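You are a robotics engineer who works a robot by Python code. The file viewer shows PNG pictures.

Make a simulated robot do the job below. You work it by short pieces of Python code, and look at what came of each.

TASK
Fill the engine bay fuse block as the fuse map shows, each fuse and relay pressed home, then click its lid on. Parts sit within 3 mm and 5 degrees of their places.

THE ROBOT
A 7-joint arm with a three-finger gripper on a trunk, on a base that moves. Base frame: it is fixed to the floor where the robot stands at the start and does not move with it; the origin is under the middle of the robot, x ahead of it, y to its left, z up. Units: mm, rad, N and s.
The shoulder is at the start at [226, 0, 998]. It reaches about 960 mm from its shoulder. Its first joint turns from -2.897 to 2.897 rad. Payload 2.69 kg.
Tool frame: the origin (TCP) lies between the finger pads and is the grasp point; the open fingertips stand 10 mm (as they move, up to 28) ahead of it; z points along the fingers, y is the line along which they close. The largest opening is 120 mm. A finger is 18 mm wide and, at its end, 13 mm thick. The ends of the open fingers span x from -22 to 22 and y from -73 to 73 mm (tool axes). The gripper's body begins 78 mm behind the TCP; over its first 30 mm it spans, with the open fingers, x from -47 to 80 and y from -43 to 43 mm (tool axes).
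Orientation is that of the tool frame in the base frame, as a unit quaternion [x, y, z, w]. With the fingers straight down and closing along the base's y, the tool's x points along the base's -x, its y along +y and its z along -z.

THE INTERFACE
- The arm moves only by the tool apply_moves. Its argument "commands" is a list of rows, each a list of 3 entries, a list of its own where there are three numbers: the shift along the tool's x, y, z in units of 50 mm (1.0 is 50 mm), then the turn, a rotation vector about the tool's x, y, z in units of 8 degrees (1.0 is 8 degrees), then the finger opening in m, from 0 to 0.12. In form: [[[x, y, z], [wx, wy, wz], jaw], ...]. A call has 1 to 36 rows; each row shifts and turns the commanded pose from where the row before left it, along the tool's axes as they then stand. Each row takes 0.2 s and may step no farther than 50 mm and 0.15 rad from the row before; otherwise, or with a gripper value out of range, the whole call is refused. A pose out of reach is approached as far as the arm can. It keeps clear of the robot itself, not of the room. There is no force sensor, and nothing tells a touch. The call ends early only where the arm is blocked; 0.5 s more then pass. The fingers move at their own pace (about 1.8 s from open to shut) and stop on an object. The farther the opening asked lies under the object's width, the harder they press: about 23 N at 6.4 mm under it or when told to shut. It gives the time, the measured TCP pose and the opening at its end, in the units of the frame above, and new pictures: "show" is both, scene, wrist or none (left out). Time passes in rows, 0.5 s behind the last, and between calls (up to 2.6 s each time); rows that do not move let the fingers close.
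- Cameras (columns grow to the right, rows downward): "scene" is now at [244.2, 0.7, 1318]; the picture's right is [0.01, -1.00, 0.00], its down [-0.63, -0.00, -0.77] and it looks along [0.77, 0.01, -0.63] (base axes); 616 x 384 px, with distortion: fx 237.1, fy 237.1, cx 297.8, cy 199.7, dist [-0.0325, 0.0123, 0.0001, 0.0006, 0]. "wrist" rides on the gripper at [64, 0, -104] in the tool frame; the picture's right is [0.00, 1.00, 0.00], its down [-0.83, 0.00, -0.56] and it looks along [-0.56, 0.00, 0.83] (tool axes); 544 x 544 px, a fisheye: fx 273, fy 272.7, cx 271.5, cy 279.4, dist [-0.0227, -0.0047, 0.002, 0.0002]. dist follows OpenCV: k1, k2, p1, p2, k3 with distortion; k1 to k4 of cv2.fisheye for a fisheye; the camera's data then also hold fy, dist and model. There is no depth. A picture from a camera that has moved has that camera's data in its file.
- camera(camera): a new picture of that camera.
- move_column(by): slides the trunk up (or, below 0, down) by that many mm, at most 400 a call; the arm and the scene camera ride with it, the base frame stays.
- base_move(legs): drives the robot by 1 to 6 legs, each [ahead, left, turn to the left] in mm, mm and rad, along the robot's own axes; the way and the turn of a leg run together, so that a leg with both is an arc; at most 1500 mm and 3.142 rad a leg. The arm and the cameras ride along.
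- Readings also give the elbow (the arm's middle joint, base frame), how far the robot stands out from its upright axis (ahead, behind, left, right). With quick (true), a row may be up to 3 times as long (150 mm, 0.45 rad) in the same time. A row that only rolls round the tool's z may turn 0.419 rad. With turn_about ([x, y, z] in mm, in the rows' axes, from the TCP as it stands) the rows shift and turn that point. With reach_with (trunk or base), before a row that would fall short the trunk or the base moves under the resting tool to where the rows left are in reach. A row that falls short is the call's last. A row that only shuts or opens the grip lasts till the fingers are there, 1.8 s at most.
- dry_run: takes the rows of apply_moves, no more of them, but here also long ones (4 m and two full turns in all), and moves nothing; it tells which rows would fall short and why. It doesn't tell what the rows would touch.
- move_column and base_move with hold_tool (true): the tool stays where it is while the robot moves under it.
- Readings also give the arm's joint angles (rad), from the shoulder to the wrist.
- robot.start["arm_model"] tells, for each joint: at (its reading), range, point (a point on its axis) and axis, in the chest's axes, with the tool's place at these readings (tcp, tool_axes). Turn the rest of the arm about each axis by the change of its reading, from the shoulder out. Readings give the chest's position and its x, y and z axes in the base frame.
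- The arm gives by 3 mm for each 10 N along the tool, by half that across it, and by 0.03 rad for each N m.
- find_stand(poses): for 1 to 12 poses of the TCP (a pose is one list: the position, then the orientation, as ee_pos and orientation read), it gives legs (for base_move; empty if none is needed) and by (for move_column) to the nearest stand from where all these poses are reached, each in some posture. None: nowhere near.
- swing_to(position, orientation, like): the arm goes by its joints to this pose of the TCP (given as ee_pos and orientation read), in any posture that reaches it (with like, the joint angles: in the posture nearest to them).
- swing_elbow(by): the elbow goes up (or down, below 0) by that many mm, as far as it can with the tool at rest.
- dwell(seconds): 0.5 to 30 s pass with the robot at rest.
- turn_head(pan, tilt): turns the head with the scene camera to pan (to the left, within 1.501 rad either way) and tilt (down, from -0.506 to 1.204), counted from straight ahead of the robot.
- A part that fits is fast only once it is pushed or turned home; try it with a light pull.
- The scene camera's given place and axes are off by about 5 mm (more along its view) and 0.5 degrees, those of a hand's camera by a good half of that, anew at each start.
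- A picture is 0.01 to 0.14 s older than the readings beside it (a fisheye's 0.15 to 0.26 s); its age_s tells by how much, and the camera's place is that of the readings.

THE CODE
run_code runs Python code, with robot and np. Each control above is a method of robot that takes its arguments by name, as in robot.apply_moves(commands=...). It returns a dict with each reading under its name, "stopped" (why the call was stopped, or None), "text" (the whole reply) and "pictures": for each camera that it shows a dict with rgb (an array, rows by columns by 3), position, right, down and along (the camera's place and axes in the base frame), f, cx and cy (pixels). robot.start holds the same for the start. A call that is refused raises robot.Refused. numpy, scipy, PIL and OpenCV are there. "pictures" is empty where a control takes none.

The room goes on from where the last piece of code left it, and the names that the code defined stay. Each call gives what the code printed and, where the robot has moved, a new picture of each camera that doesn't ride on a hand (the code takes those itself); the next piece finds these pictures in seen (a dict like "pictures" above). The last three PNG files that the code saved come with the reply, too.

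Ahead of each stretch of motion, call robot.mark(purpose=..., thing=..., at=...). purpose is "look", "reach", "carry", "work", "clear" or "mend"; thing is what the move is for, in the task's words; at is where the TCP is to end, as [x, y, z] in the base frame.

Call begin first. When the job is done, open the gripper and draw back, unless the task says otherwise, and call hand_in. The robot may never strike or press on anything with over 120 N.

Request:
begin()

```text
The code runs in /workdir/runs/start0.
time_s: 0.0
ee_pos: [440.5, -260.7, 1092.3]
orientation: [0.0, 1.0, 0.0, 0.0]
grip_width: 120.0
joint angles: [-0.284, 2.054, 0.93, 1.918, 0.855, 1.916, 1.216]
elbow: [529.7, 59.3, 1183.7]
trunk travel left (down, up): [-575.0, 38.0]
robot x, y, heading: [1.6, 1.4, -0.001]
stands out: [606.0, 306.0, 306.0, 341.0]
chest position: [126.0, -0.1, 998.5]
chest axes: [[1.0, 0.0, 0.0], [0.0, 1.0, 0.0], [0.0, 0.0, 1.0]]
head pan, tilt: [0.007, 0.688]
at 0 s; pictures: scene
```

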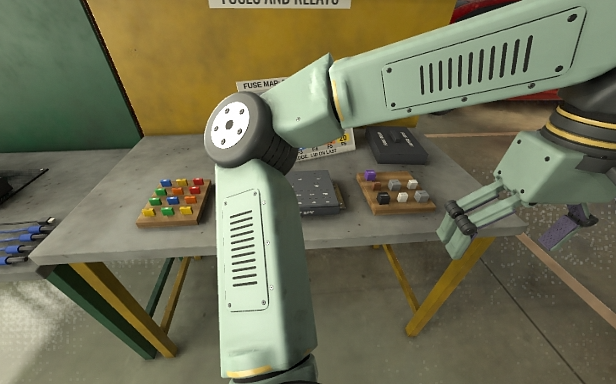

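```python
import numpy as np, cv2, json
from PIL import Image
s=robot.start
for k,v in s.items():
    if k!='pictures': print(k, v)
print({k:(v.shape if hasattr(v,'shape') else v) for k,v in s['pictures']['scene'].items()})
r=robot.camera(camera='wrist')
print(r.keys())
p=r['pictures']['wrist']
print({k:(v.shape if k=='rgb' else v) for k,v in p.items()})
Image.fromarray(p['rgb']).resize((1088,1088),Image.LANCZOS).save('w0.png')
Image.fromarray(s['pictures']['scene']['rgb']).resize((1848,1152),Image.LANCZOS).save('s0.png')
```

```text
stopped None
text time_s: 0.0
ee_pos: [440.5, -260.7, 1092.3]
orientation: [0.0, 1.0, 0.0, 0.0]
grip_width: 120.0
joint angles: [-0.284, 2.054, 0.93, 1.918, 0.855, 1.916, 1.216]
elbow: [529.7, 59.3, 1183.7]
trunk travel left (down, up): [-575.0, 38.0]
robot x, y, heading: [1.6, 1.4, -0.001]
stands out: [606.0, 306.0, 306.0, 341.0]
chest position: [126.0, -0.1, 998.5]
chest axes: [[1.0, 0.0, 0.0], [0.0, 1.0, 0.0], [0.0, 0.0, 1.0]]
head pan, tilt: [0.007, 0.688]
time_s 0.0
ee_pos [440.5, -260.7, 1092.3]
orientation [0.0, 1.0, 0.0, 0.0]
grip_width 120.0
joint angles [-0.284, 2.054, 0.93, 1.918, 0.855, 1.916, 1.216]
elbow [529.7, 59.3, 1183.7]
trunk travel left (down, up) [-575.0, 38.0]
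robot x, y, heading [1.6, 1.4, -0.001]
stands out [606.0, 306.0, 306.0, 341.0]
chest position [126.0, -0.1, 998.5]
chest axes [[1.0, 0.0, 0.0], [0.0, 1.0, 0.0], [0.0, 0.0, 1.0]]
head pan, tilt [0.007, 0.688]
arm_model {'at': [-0.28501, 2.05443, 0.93078, 1.91759, 0.85504, 1.91637, 1.2158], 'range': [[-2.86234, 2.86234], [-1.15192, 2.16421], [-2.56563, 2.56563], [0.03491, 2.56563], [-2.86234, 2.86234], [-2.00713, 2.00713], [-3.00197, 3.00197]], 'point': [[100.0, 0.0, 100.0], [100.0, 0.0, 0.0], [191.8, 26.9, 50.2], [404.4, 59.7, 186.1], [394.4, -43.8, 246.9], [314.2, -259.7, 329.9], [314.2, -259.7, 259.9]], 'axis': [[0.0, 0.0, -1.0], [0.2811, -0.9597, 0.0], [0.8496, 0.2489, 0.465], [0.5258, -0.4683, -0.7101], [-0.3274, -0.8819, 0.3391], [0.9374, -0.3481, -0.0003], [-0.0004, -0.0004, -1.0]], 'slides': [False, False, False, False, False, False, False], 'tcp': [314.1, -259.8, 94.5], 'tool_axes': [[-1.0, 0.0006, 0.0004], [0.0006, 1.0, -0.0004], [-0.0004, -0.0004, -1.0]]}
{'position': (3,), 'right': (3,), 'down': (3,), 'along': (3,), 'f': 237.1, 'cx': 297.8, 'cy': 199.7, 'fy': 237.1, 'dist': (5,), 'model': 'radial', 'age_s': 0.034, 'rgb': (384, 616, 3)}
dict_keys(['stopped', 'text', 'taken', 'pictures'])
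{'position': array([ 376. , -259.6, 1194.3]), 'right': array([-0.0045,  1.    , -0.0017]), 'down': array([0.8307, 0.0046, 0.5567]), 'along': array([ 0.5568,  0.0011, -0.8307]), 'f': 273.0, 'cx': 271.5, 'cy': 279.4, 'fy': 272.7, 'dist': array([-0.0227, -0.0047,  0.002 ,  0.0002]), 'model': 'fisheye', 'age_s': 0.227, 'rgb': (544, 544, 3)}
at 0 s; pictures: w0.png, s0.png
```

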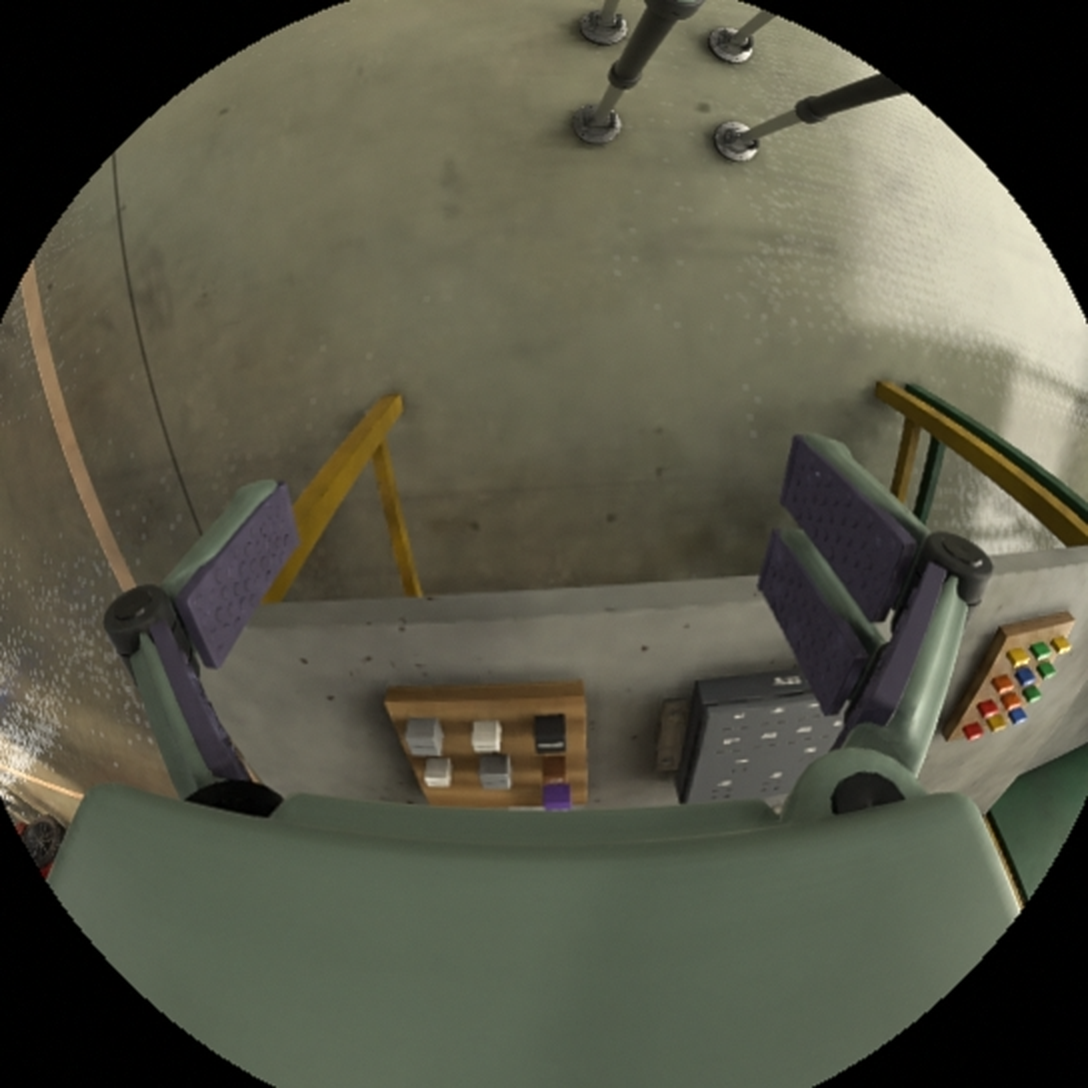

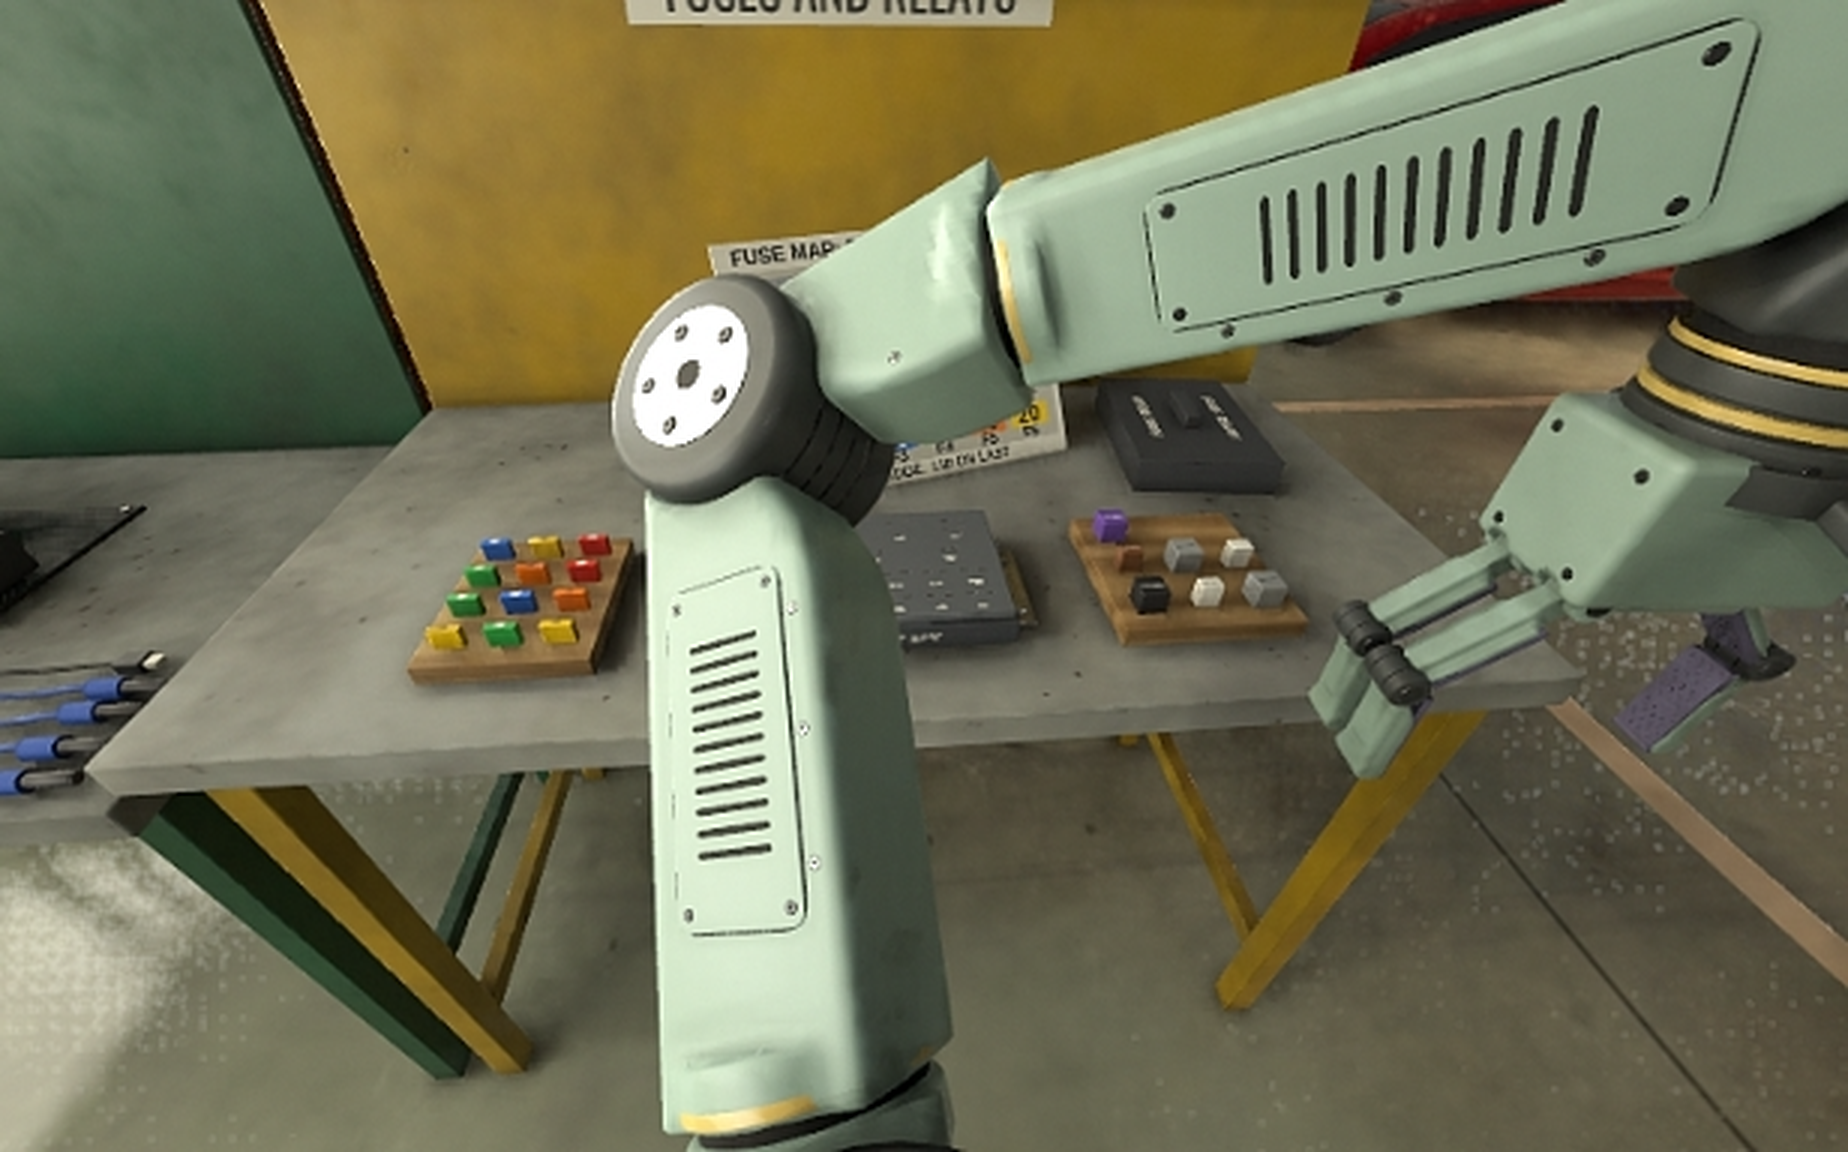

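```python
from scipy.spatial.transform import Rotation as Rot
np.set_printoptions(precision=2,suppress=True,linewidth=160)
def Kof(p): return np.array([[p['f'],0,p['cx']],[0,p['fy'],p['cy']],[0,0,1.]])
def Rof(p):
    M=np.array([p['right'],p['down'],p['along']],float).T
    U,_,Vt=np.linalg.svd(M); return U@Vt
def rays(p,uv):
    uv=np.array(uv,float).reshape(-1,2)
    if p['model']=='fisheye':
        x=(uv[:,0]-p['cx'])/p['f']; y=(uv[:,1]-p['cy'])/p['fy']
        td=np.hypot(x,y); t=td.copy(); k=p['dist']
        for i in range(20):
            t=td/(1+k[0]*t**2+k[1]*t**4+k[2]*t**6+k[3]*t**8)
        sc=np.sin(t)/np.maximum(td,1e-12)
        d=np.stack([x*sc,y*sc,np.cos(t)],1)
    else:
        n=cv2.undistortPoints(uv.reshape(-1,1,2),Kof(p),np.array(p['dist'],float)).reshape(-1,2)
        d=np.c_[n,np.ones(len(n))]; d/=np.linalg.norm(d,axis=1)[:,None]
    return d@Rof(p).T
def proj(p,X):
    X=np.array(X,float).reshape(-1,3)
    c=(X-p['position'])@Rof(p)
    k=p['dist']
    if p['model']=='fisheye':
        r=np.hypot(c[:,0],c[:,1]); t=np.arctan2(r,c[:,2])
        td=t*(1+k[0]*t**2+k[1]*t**4+k[2]*t**6+k[3]*t**8)
        sc=td/np.maximum(r,1e-12)
        return np.c_[p['cx']+p['f']*c[:,0]*sc,p['cy']+p['fy']*c[:,1]*sc]
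    x=c[:,0]/c[:,2]; y=c[:,1]/c[:,2]; r2=x*x+y*y
    g=1+k[0]*r2+k[1]*r2**2+k[4]*r2**3
    xd=x*g+2*k[2]*x*y+k[3]*(r2+2*x*x); yd=y*g+k[2]*(r2+2*y*y)+2*k[3]*x*y
    return np.c_[p['cx']+p['f']*xd,p['cy']+p['fy']*yd]
def onz(p,uv,z):
    d=rays(p,uv); t=(z-p['position'][2])/d[:,2]
    return p['position']+d*t[:,None]
def tri(obs):
    A=np.zeros((3,3));b=np.zeros(3)
    for p,uv in obs:
        d=rays(p,uv)[0]; M=np.eye(3)-np.outer(d,d); A+=M; b+=M@p['position']
    X=np.linalg.solve(A,b)
    return X,[np.round(proj(p,X)[0]-np.array(uv),1) for p,uv in obs]
S0=s['pictures']['scene']; W0=p
def u3(a,b): return [(a+.5)/3-.5,(b+.5)/3-.5]
def u2(a,b): return [(a+.5)/2-.5,(b+.5)/2-.5]
for n,a,b in [('black',(1151,585),(550,738)),('white',(1209,584),(487,740)),('grey',(1266,580),(423,740)),('traycorner',(1127,626),(584,695)),('traycorner2',(1307,620),(386,701)),('fuseY',(446,629),(1062,645)),('red',(594,538),(973,733)),('blockcorner',(1017,619),(705,706))]:
    print(n,tri([(S0,u3(*a)),(W0,u2(*b))]))
```

```text
black (array([ 801.7 , -252.18,  875.5 ]), [array([-0.1,  1.6]), array([-0.1,  2.5])])
white (array([ 808.04, -313.42,  873.26]), [array([-0.1,  1.3]), array([-0.1,  2. ])])
grey (array([ 825.5 , -381.48,  864.45]), [array([-0.1,  1.5]), array([-0.2,  2.2])])
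traycorner (array([ 757.48, -220.95,  859.16]), [array([0.1, 1.8]), array([0.1, 2.8])])
traycorner2 (array([ 791.59, -418.77,  840.78]), [array([0. , 1.1]), array([-0.1,  1.6])])
fuseY (array([721.16, 416.99, 883.33]), [array([-0. ,  1.9]), array([0.2, 1.9])])
red (array([877.1 , 332.6 , 878.69]), [array([-0. ,  1.3]), array([0. , 1.5])])
blockcorner (array([ 749.48, -110.91,  879.36]), [array([-0. ,  0.5]), array([-0. ,  0.8])])
at 0 s; pictures: none, as the robot has not moved
```

```python
for n,a,b in [('footR',(1240,1008),(401,400)),('footL',(523,1070),(878,388))]:
    print(n,tri([(S0,u3(*a)),(W0,u2(*b))]), onz(S0,u3(*a),0), onz(W0,u2(*b),0))
for z in (830,850):
  print('z',z)
  for n,a in [('tableFL',(88,767)),('tableFR',(1582,675)),('tableBL',(432,407)),('tableBR',(1250,383)),('lidFL',(1133,490)),('lidFR',(1280,492)),('mapR',(1067,448)),('mapmid',(890,485)),('ftFL',(413,683)),('ftFR',(597,673)),('blkFR',(1017,640)),('rtFL',(1122,643)),('rtFR',(1304,632))]:
    print(n,onz(S0,u3(*a),z)[0])
  print('edge from wrist',onz(W0,[u2(300,625),u2(550,615),u2(750,598)],z))
print(onz(S0,u3(1185,402),900))
def crop(p,box,k,name):
    im=Image.fromarray(p['rgb']).crop(box); im=im.resize((im.width*k,im.height*k),Image.BICUBIC); im.save(name)
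crop(S0,(280,110,450,230),8,'a.png'); crop(S0,(125,165,225,235),12,'b.png')
q=[0,1,0,0]
print(robot.find_stand(poses=[[730,420,880]+q,[880,400,880]+q,[800,-380,880]+q,[930,-350,880]+q,[850,0,880]+q,[1080,-440,900]+q])['text'])
```

```text
footR (array([ 725.35, -578.87,   35.76]), [array([0.2, 0.3]), array([0.1, 0.3])]) [[ 740.16 -594.57    0.  ]] [[ 734.75 -589.22    0.  ]]
footL (array([664.21, 653.07, -88.69]), [array([-0. , -0.5]), array([-0.1, -0.4])]) [[635.72 611.08   0.  ]] [[646.23 591.02   0.  ]]
z 830
tableFL [608.93 694.45 830.  ]
tableFR [ 728.85 -665.9   830.  ]
tableBL [1336.78  772.89  830.  ]
tableBR [1442.25 -612.37  830.  ]
lidFL [1073.99 -312.96  830.  ]
lidFR [1071.58 -510.66  830.  ]
mapR [1193.29 -246.04  830.  ]
mapmid [1083.9    12.66  830.  ]
ftFL [710.54 465.78 830.  ]
ftFR [725.93 291.8  830.  ]
blkFR [ 776.25 -119.71  830.  ]
rtFL [ 772.41 -225.46  830.  ]
rtFR [ 790.14 -418.97  830.  ]
edge from wrist [[ 697.1  -491.41  830.  ]
 [ 678.24 -253.23  830.  ]
 [ 660.77  -74.58  830.  ]]
z 850
tableFL [593.98 666.02 850.  ]
tableFR [ 708.98 -638.58  850.  ]
tableBL [1292.    741.24  850.  ]
tableBR [1393.15 -587.24  850.  ]
lidFL [1039.98 -300.11  850.  ]
lidFR [1037.67 -489.7   850.  ]
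mapR [1154.39 -235.93  850.  ]
mapmid [1049.49   12.17  850.  ]
ftFL [691.43 446.72 850.  ]
ftFR [706.18 279.87 850.  ]
blkFR [ 754.44 -114.78  850.  ]
rtFL [ 750.76 -216.19  850.  ]
rtFR [ 767.76 -401.77  850.  ]
edge from wrist [[ 679.47 -478.69  850.  ]
 [ 661.65 -253.58  850.  ]
 [ 645.13  -84.74  850.  ]]
[[1199.57 -404.31  900.  ]]
legs: [[375.0, -75.0, 0.0]]
by: 0.0
at 0 s; pictures: scene, a.png, b.png
```

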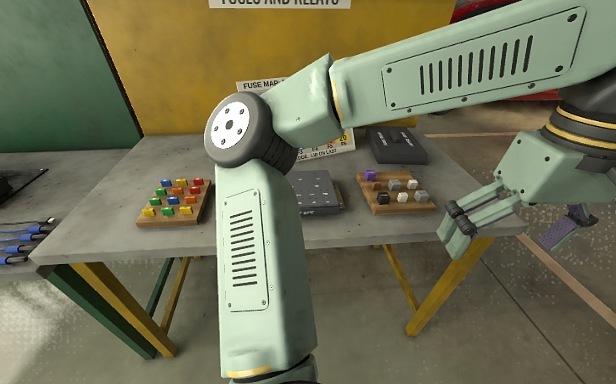

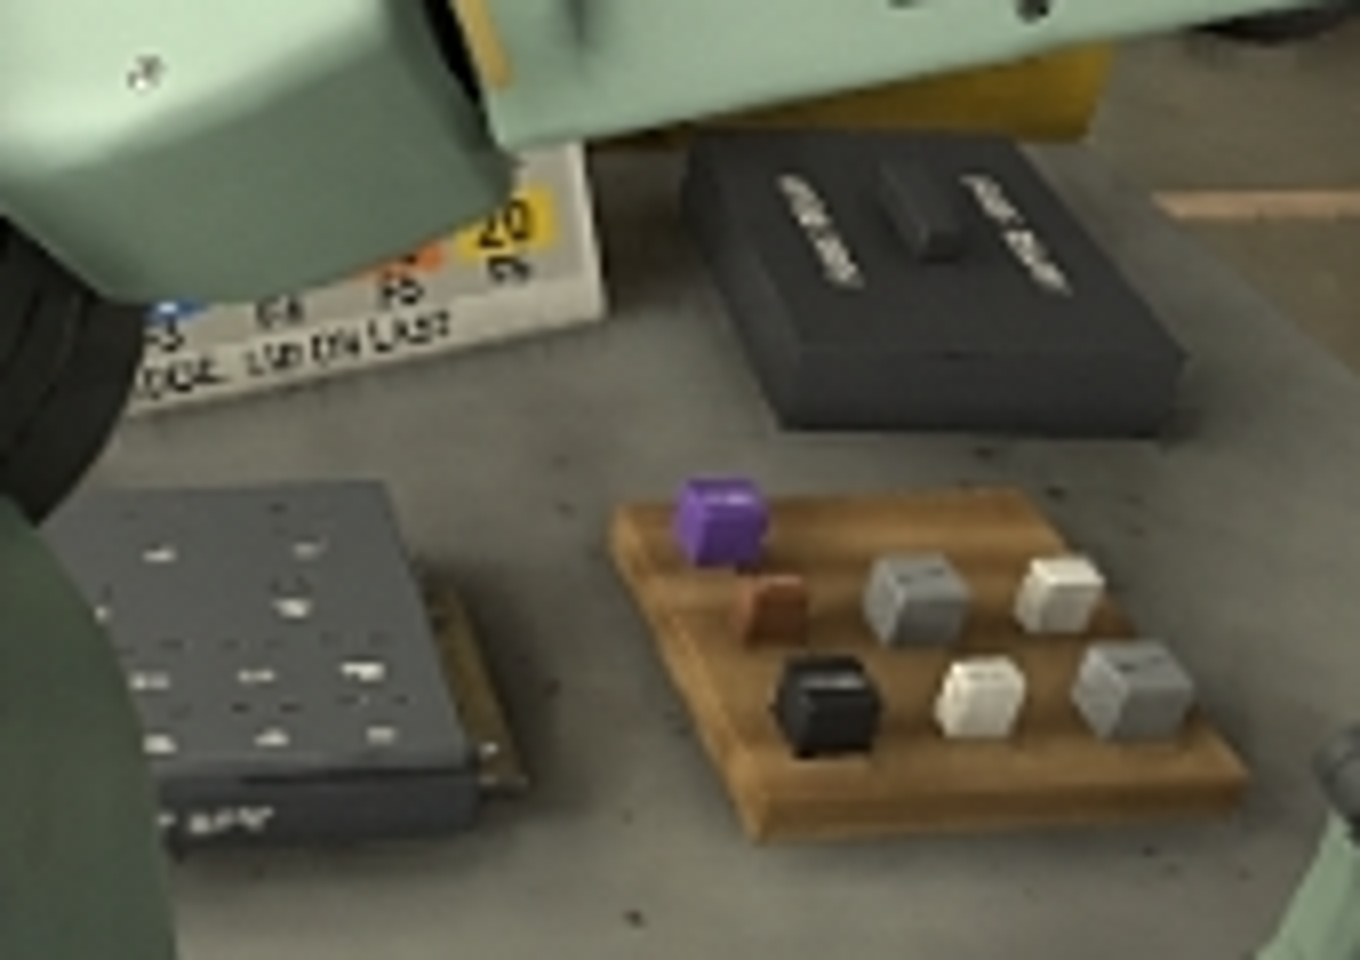

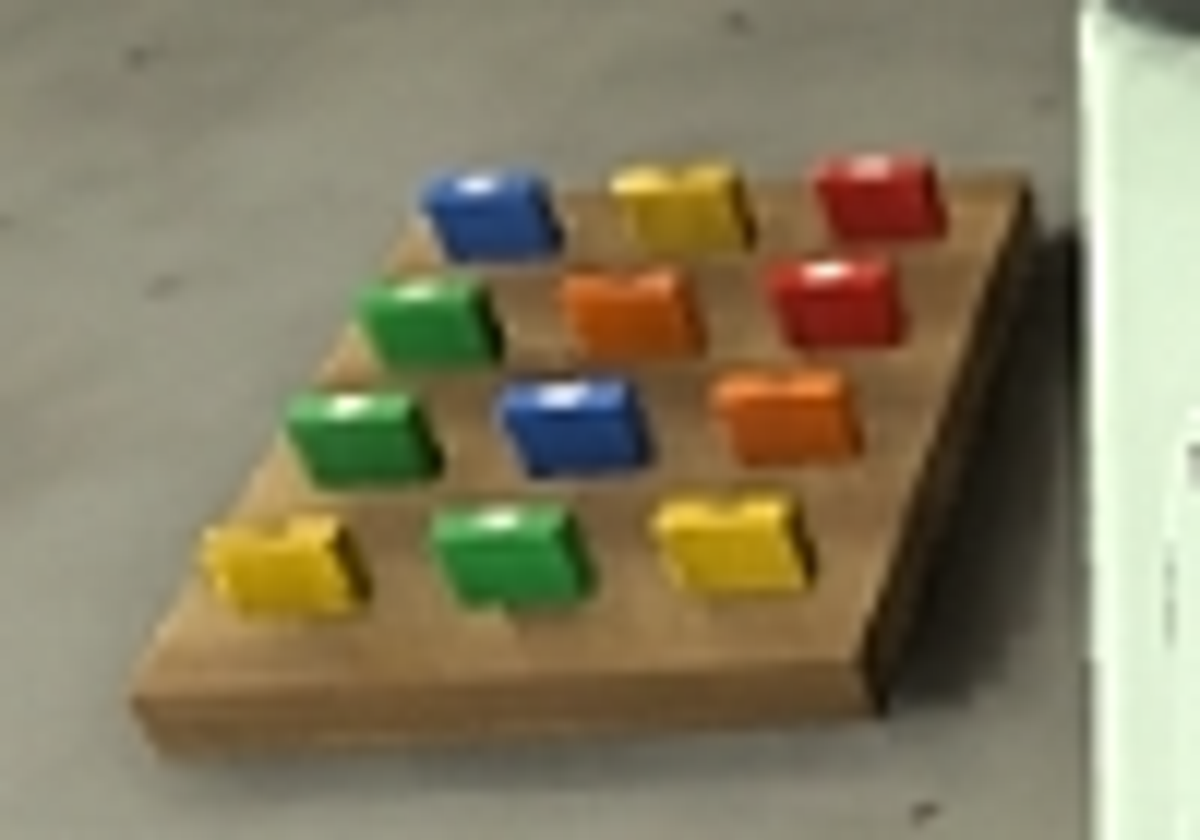

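```python
PICS=[]   # all wrist pictures with the readings beside them
state={}
def upd(r):
    if 'ee_pos' in r:
        state.update({k:v for k,v in r.items() if k not in('pictures','text')})
    return r
upd(s)
def snap(name):
    r=robot.camera(camera='wrist'); p=r['pictures']['wrist']
    p['ee']=np.array(state['ee_pos'],float); p['q']=np.array(state['orientation'],float); p['name']=name; p['grip']=state['grip_width']
    PICS.append(p); return p
def big(p,name,k=2,rot=0):
    im=Image.fromarray(p['rgb']); im=im.resize((im.width*k,im.height*k),Image.LANCZOS)
    if rot: im=im.rotate(rot)
    im.save(name)
robot.mark(purpose='reach',thing='fuse block and the trays on the bench',at=[700,-260,1092])
r=upd(robot.base_move(legs=[[260,0,0]]))
print(r['text'])
S1=r['pictures']['scene']; big(S1,'s1.png',3)
W1=snap('afterbase'); big(W1,'w1.png')
```

```text
time_s: 2.2
ee_pos: [700.1, -259.9, 1092.4]
orientation: [0.0, 1.0, 0.0, 0.0]
grip_width: 120.0
joint angles: [-0.284, 2.054, 0.93, 1.918, 0.855, 1.916, 1.216]
elbow: [790.1, 57.9, 1184.6]
trunk travel left (down, up): [-575.0, 38.0]
robot x, y, heading: [256.8, 0.1, 0.001]
stands out: [606.0, 306.0, 306.0, 341.0]
chest position: [385.5, -0.5, 997.5]
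chest axes: [[1.0, -0.0014, -0.0001], [0.0014, 1.0, 0.0], [0.0001, 0.0, 1.0]]
head pan, tilt: [0.007, 0.688]
at 2 s; pictures: scene, s1.png, w1.png
```

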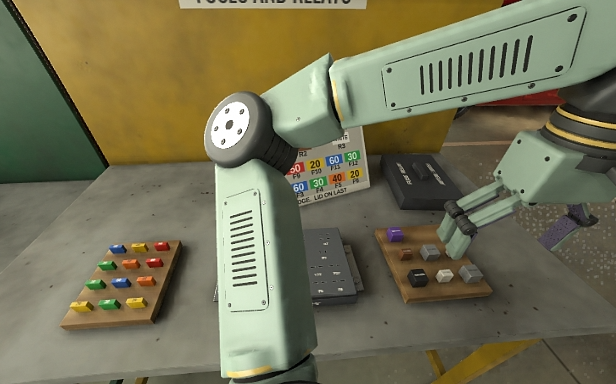

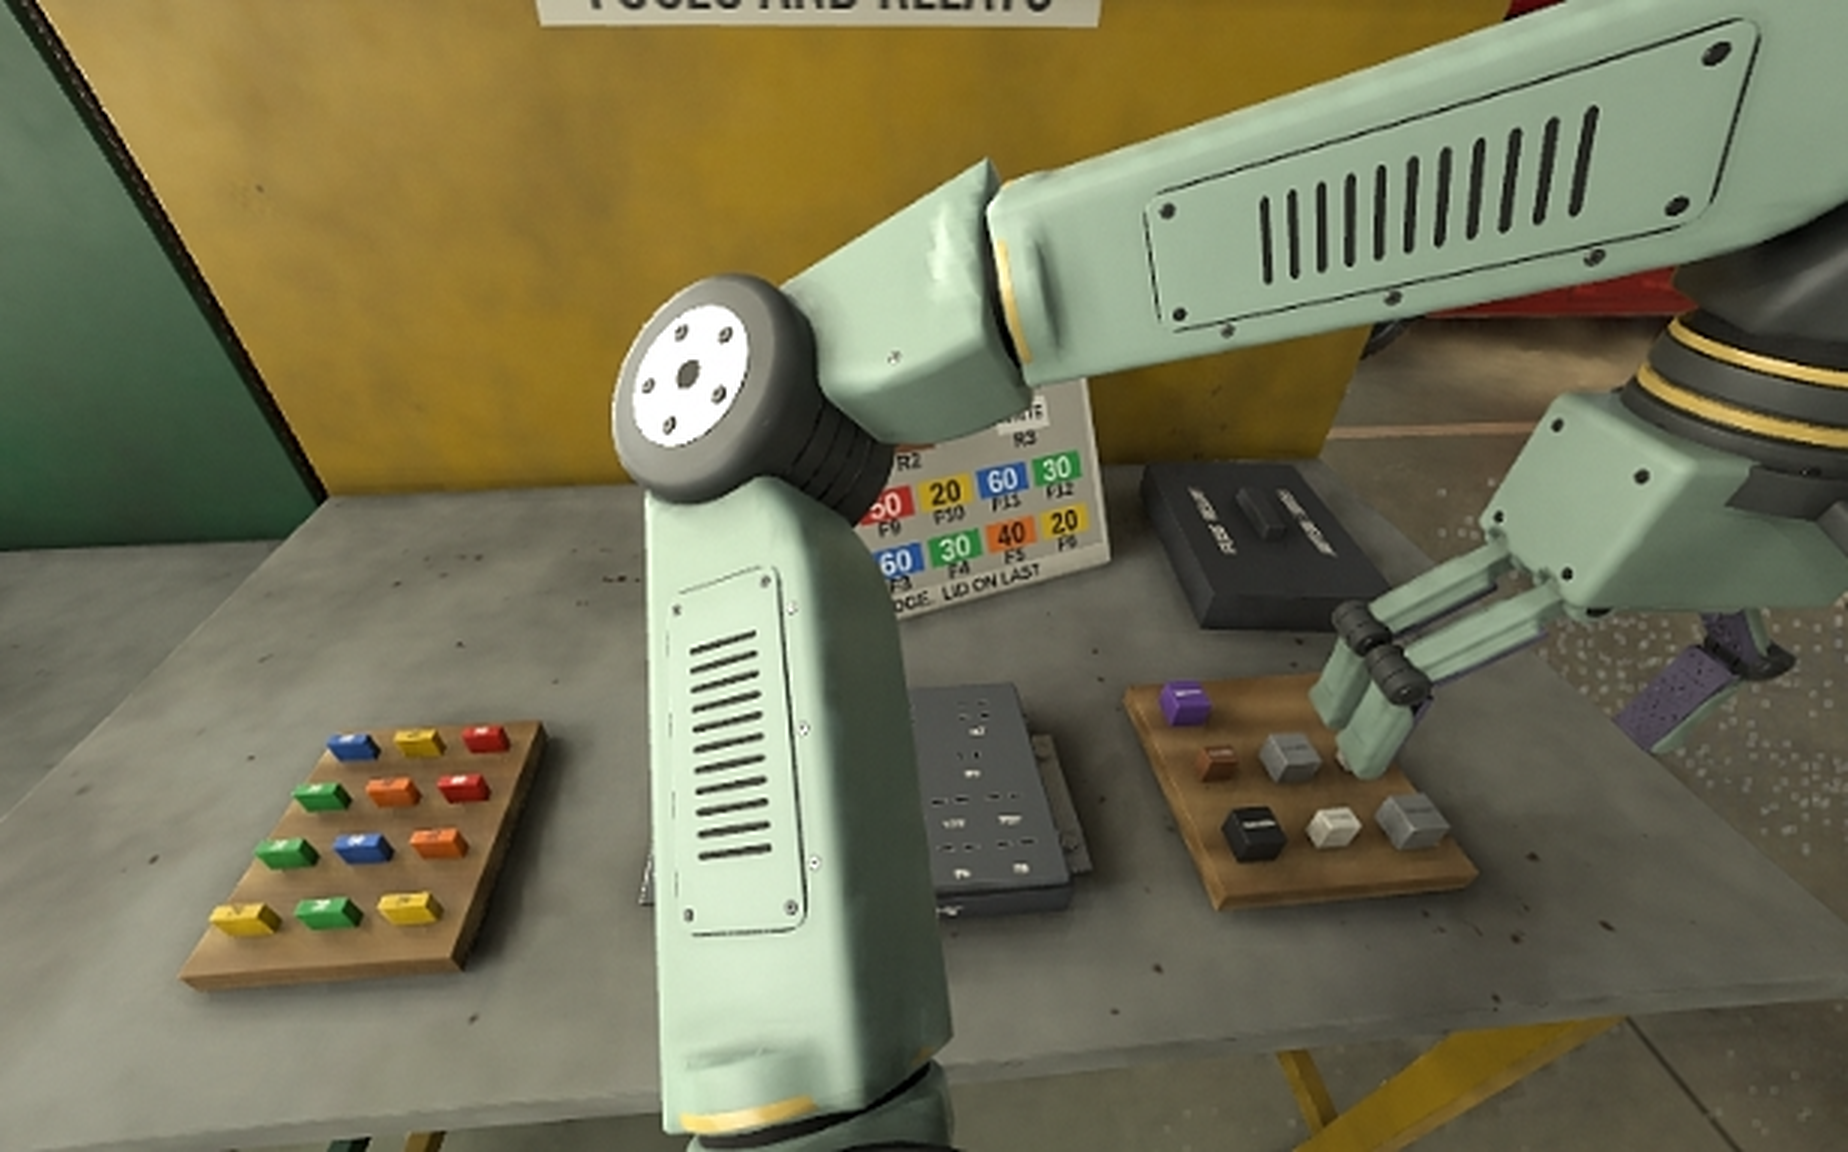

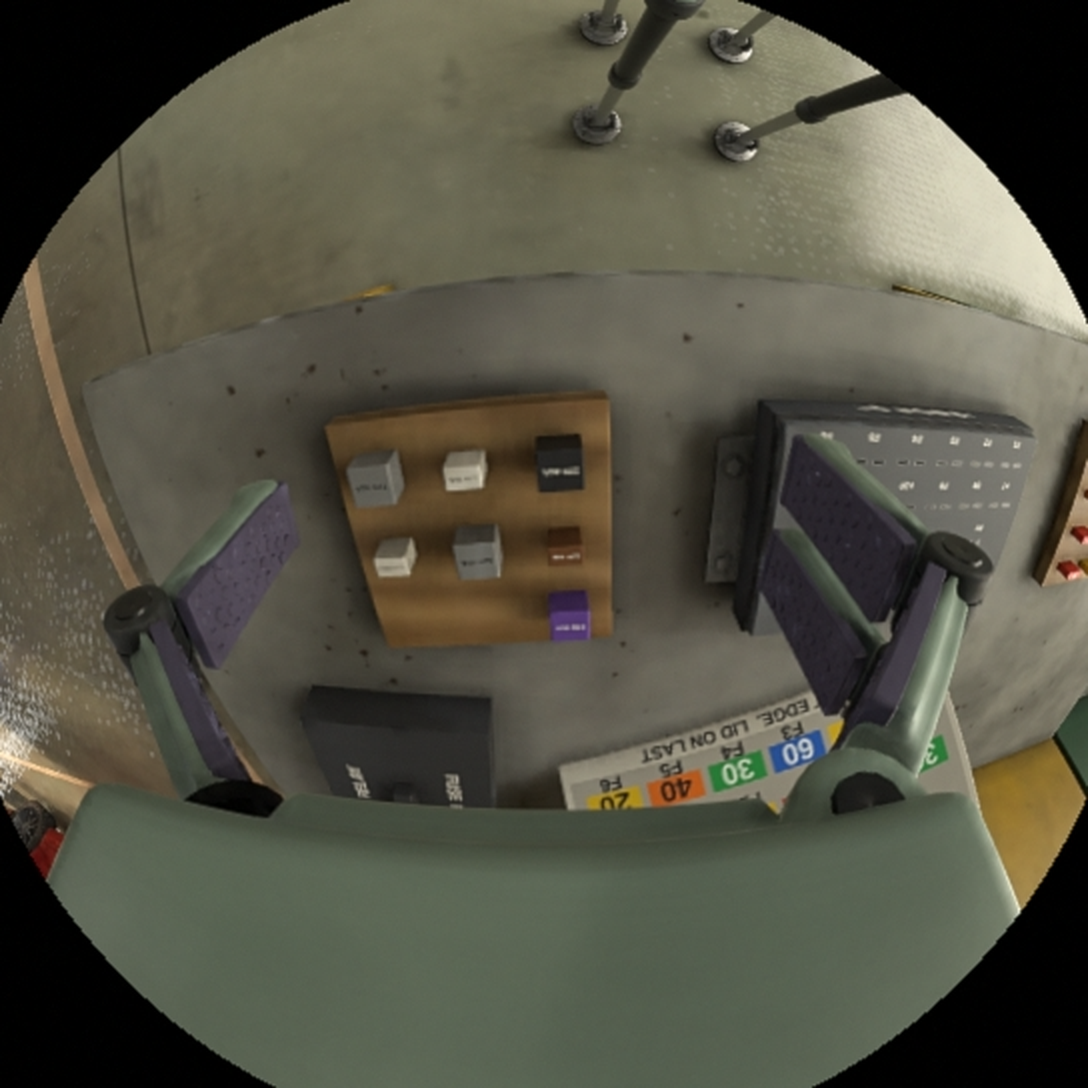

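```python
W0['ee']=np.array(s['ee_pos']); W0['q']=np.array(s['orientation'],float); W0['name']='start'
crop(W0,(180,300,440,420),6,'a.png'); crop(W1,(150,180,400,340),6,'b.png')
for n,a,b in [('spot',(645,648),(687,338)),('spot2',(330,698),(260,453)),('spot3',(304,661),(231,390)),('blockcorner',(705,706),(777,417))]:
    print(n,tri([(W0,u2(*a)),(W1,u2(*b))]))
print(tri([(S0,u3(1117,696+0)),(S1,u3(1158,968))]), tri([(S0,u3(1047,693)),(S1,u3(1158,968))]))
for n,a,b in [('blkFRtop',(1017,619),(1068,880)),('blkBRtop',(984,511),(1015,684)),('ftFL',(410,668),(181,975)),('ftFR',(592,659),(455,955)),('ftBR',(633,539),(543,721)),('mapBR',(1067,448),(1109,561)),('lidknob',(1185,402),(1260,505)),('lidBL',(1102,379),(1148,464)),('lidFLb',(1133,490),(1201,627))]:
    print(n,tri([(S0,u3(*a)),(S1,u3(*b))]))
```

```text
spot (array([ 692.81, -170.75,  857.55]), [array([0.7, 0.1]), array([-1. , -0.1])])
spot2 (array([ 767.39, -468.27,  857.83]), [array([ 0.6, -0.2]), array([-0.8,  0.2])])
spot3 (array([ 716.2 , -481.49,  858.81]), [array([ 0.4, -0.1]), array([-0.5,  0.1])])
blockcorner (array([ 730.51, -117.18,  894.  ]), [array([0.5, 0.2]), array([-0.8, -0.2])])
(array([ 724.84, -200.22,  800.63]), [array([-5. ,  0.6]), array([ 7.1, -0.1])]) (array([ 703.51, -153.57,  838.54]), [array([ 5.8, -2.2]), array([-8.4,  2.6])])
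blkFRtop (array([ 743.78, -110.23,  886.38]), [array([ 0.3, -0.1]), array([-0.4,  0.1])])
blkBRtop (array([902.13, -92.98, 904.16]), [array([ 0.4, -0.1]), array([-0.5,  0.1])])
ftFL (array([681.32, 430.66, 879.21]), [array([0.2, 0.1]), array([-0.3, -0.1])])
ftFR (array([696.17, 272.61, 877.19]), [array([0.4, 0.2]), array([-0.7, -0.2])])
ftBR (array([885.01, 290.97, 876.64]), [array([0.4, 0.2]), array([-0.6, -0.2])])
mapBR (array([1120.87, -226.97,  867.12]), [array([-0.1,  0. ]), array([ 0.1, -0. ])])
lidknob (array([1142.45, -380.05,  924.95]), [array([-0.,  0.]), array([ 0., -0.])])
lidBL (array([1263.45, -298.9 ,  906.77]), [array([-0.1,  0. ]), array([ 0.1, -0. ])])
lidFLb (array([1017.58, -292.34,  863.64]), [array([ 0.2, -0.1]), array([-0.3,  0.1])])
at 2 s; pictures: a.png, b.png
```

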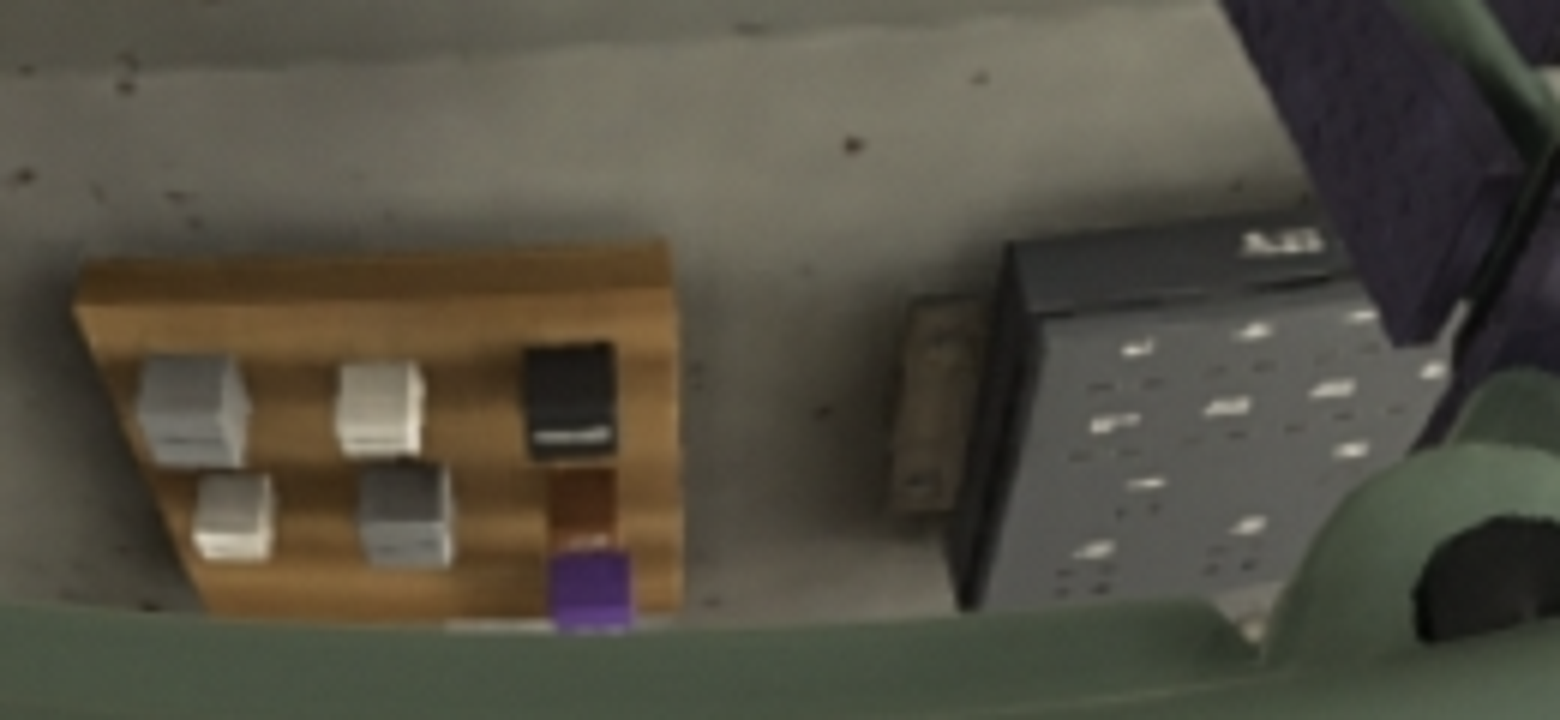

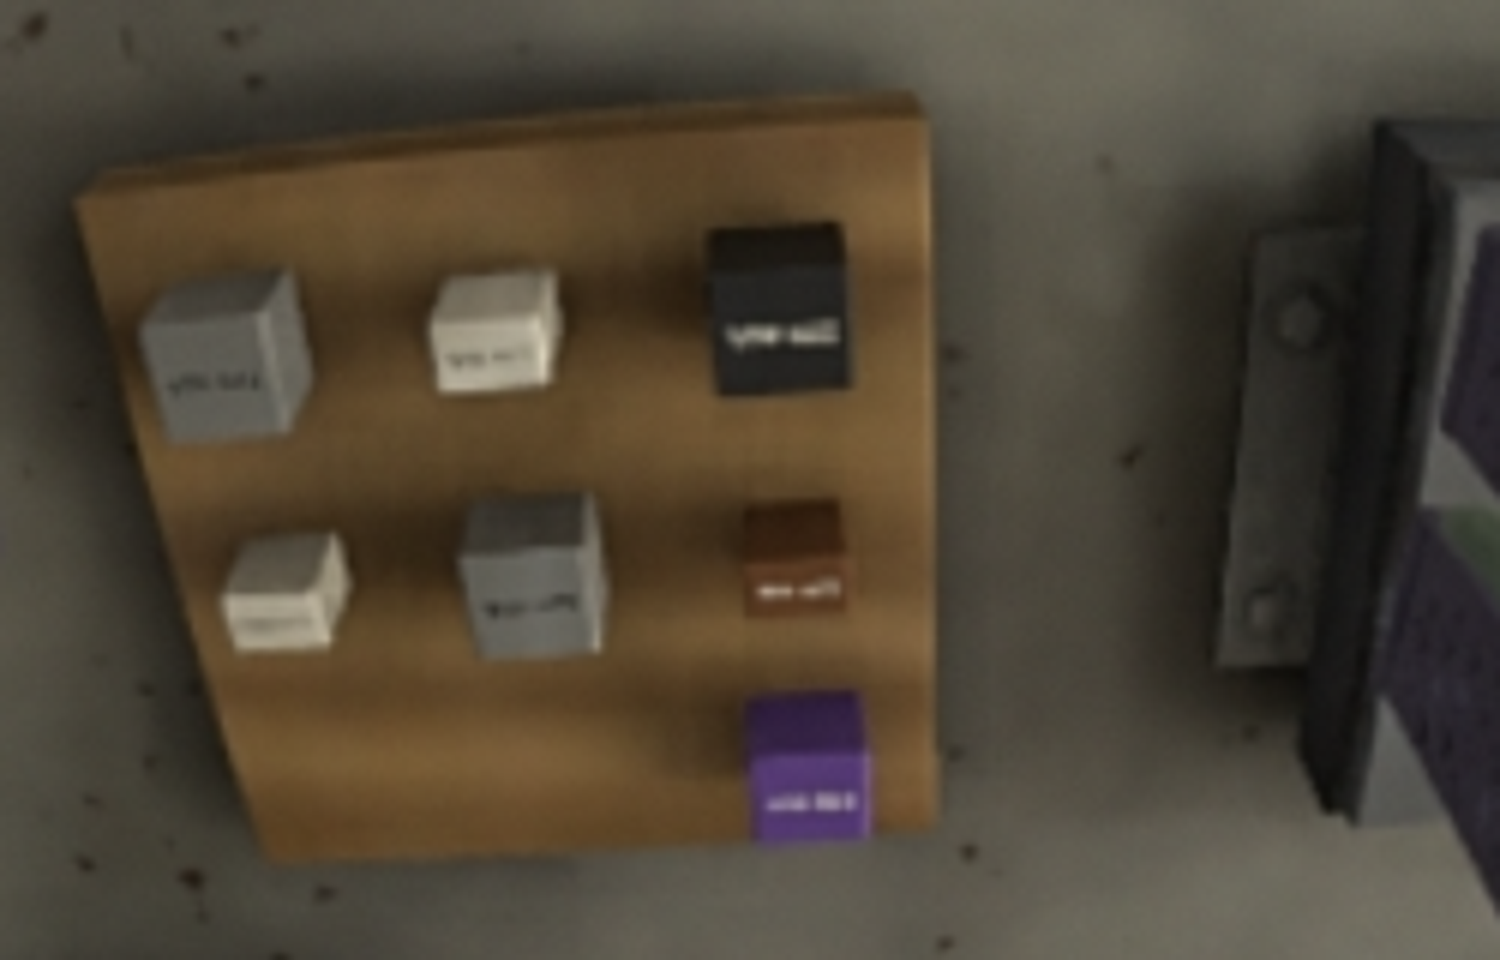

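```python
from scipy.spatial.transform import Slerp
R0=Rot.from_quat([0,1,0,0])
def Ryaw(deg): return Rot.from_euler('z',deg,degrees=True)*R0
CMD={'p':np.array(state['ee_pos'],float),'R':Rot.from_quat(state['orientation']),'g':0.12}
def rows_from(poses,start=None):
    c=dict(start or CMD); rows=[]
    for P,Rr,g in poses:
        d=c['R'].inv().apply(np.array(P,float)-c['p'])/50
        w=(c['R'].inv()*Rr).as_rotvec()/np.radians(8)
        rows.append([[float(v) for v in d],[float(v) for v in w],float(g)])
        c={'p':np.array(P,float),'R':Rr,'g':g}
    return rows,c
def run(poses,**kw):
    rows,c=rows_from(poses)
    r=upd(robot.apply_moves(commands=rows,**kw))
    CMD.update(c)
    e=np.array(r['ee_pos'])-CMD['p']; a=np.degrees((Rot.from_quat(r['orientation'])*CMD['R'].inv()).as_rotvec())
    print('t',r['time_s'],'rows',len(rows),'cmd',CMD['p'],'ee',r['ee_pos'],'err',e,'rot err',a,'grip',r['grip_width'],'stopped',r['stopped'])
    return r
def path(pts,Rend=None,g=None,vmax=42.,blend=25.,start=None,rot_span=(0,1),ease=True):
    # smooth path through corner points; returns poses, one for each row
    c=start or CMD
    P=[c['p']]+[np.array(q,float) for q in pts]
    dense=[P[0]]
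    for i in range(1,len(P)-1):
        a,b,cc=P[i-1],P[i],P[i+1]
        l1=np.linalg.norm(b-a); l2=np.linalg.norm(cc-b)
        r1=min(blend,l1*(0.5 if i>1 else 0.6)); r2=min(blend,l2*(0.5 if i<len(P)-2 else 0.6))
        A=b+(a-b)/max(l1,1e-9)*r1; B=b+(cc-b)/max(l2,1e-9)*r2
        for t in np.linspace(0,1,15): dense.append((1-t)**2*A+2*t*(1-t)*b+t*t*B)
    dense.append(P[-1]); dense=np.array(dense)
    sl=np.r_[0,np.cumsum(np.linalg.norm(np.diff(dense,axis=0),axis=1))]; L=sl[-1]
    Rend=Rend if Rend is not None else c['R']
    ang=(c['R'].inv()*Rend).magnitude()
    for n in range(1,60):
        if ease:
            k=np.arange(n); v=np.minimum(1,np.minimum(k+1,n-k)/3.0)
        else: v=np.ones(n)
        u=np.cumsum(v)/v.sum()
        ur=np.clip((u-rot_span[0])/(rot_span[1]-rot_span[0]),0,1)
        if L*v.max()/v.sum()<=vmax*(v.max() if ease else 1) and ang*np.diff(np.r_[0,ur]).max()<=0.14: break
    sp=Slerp([0,1],Rot.concatenate([c['R'],Rend]))
    gg=c['g'] if g is None else g
    return [(np.array([np.interp(x*L,sl,dense[:,j]) for j in range(3)]),sp(y),gg) for x,y in zip(u,ur)]
ps=path([[800,-90,1005]],Ryaw(95))
rows,_=rows_from(ps)
print(robot.dry_run(commands=rows)['text'])
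robot.mark(purpose='look',thing='fuse block and fuse map, on the way to the fuse tray',at=[800,-90,1005])
r=run(ps); print(r['text'])
W2=snap('blk1'); big(W2,'w.png')
S2=robot.camera(camera='scene')['pictures']['scene']; big(S2,'s.png',3)
```

```text
every row is in reach
t 5.4 rows 14 cmd [ 800.  -90. 1005.] ee [798.9, -90.7, 1004.9] err [-1.1 -0.7 -0.1] rot err [-0.16 -0.01 -0.06] grip 120.0 stopped None
time_s: 5.4
ee_pos: [798.9, -90.7, 1004.9]
orientation: [0.737, -0.676, 0.001, 0.001]
grip_width: 120.0
joint angles: [-0.974, 2.004, 1.054, 2.145, 0.922, 1.719, 0.147]
elbow: [690.9, 245.7, 1168.2]
joints allow a turn about the tool's z of: [2.967, -3.142]
trunk travel left (down, up): [-575.0, 38.0]
robot x, y, heading: [257.9, -2.7, 0.0]
stands out: [621.0, 306.0, 310.0, 306.0]
chest position: [387.2, -0.1, 997.8]
chest axes: [[1.0, -0.0014, 0.0], [0.0014, 1.0, 0.0], [0.0, 0.0, 1.0]]
head pan, tilt: [0.007, 0.688]
at 5 s; pictures: scene, w.png, s.png
```

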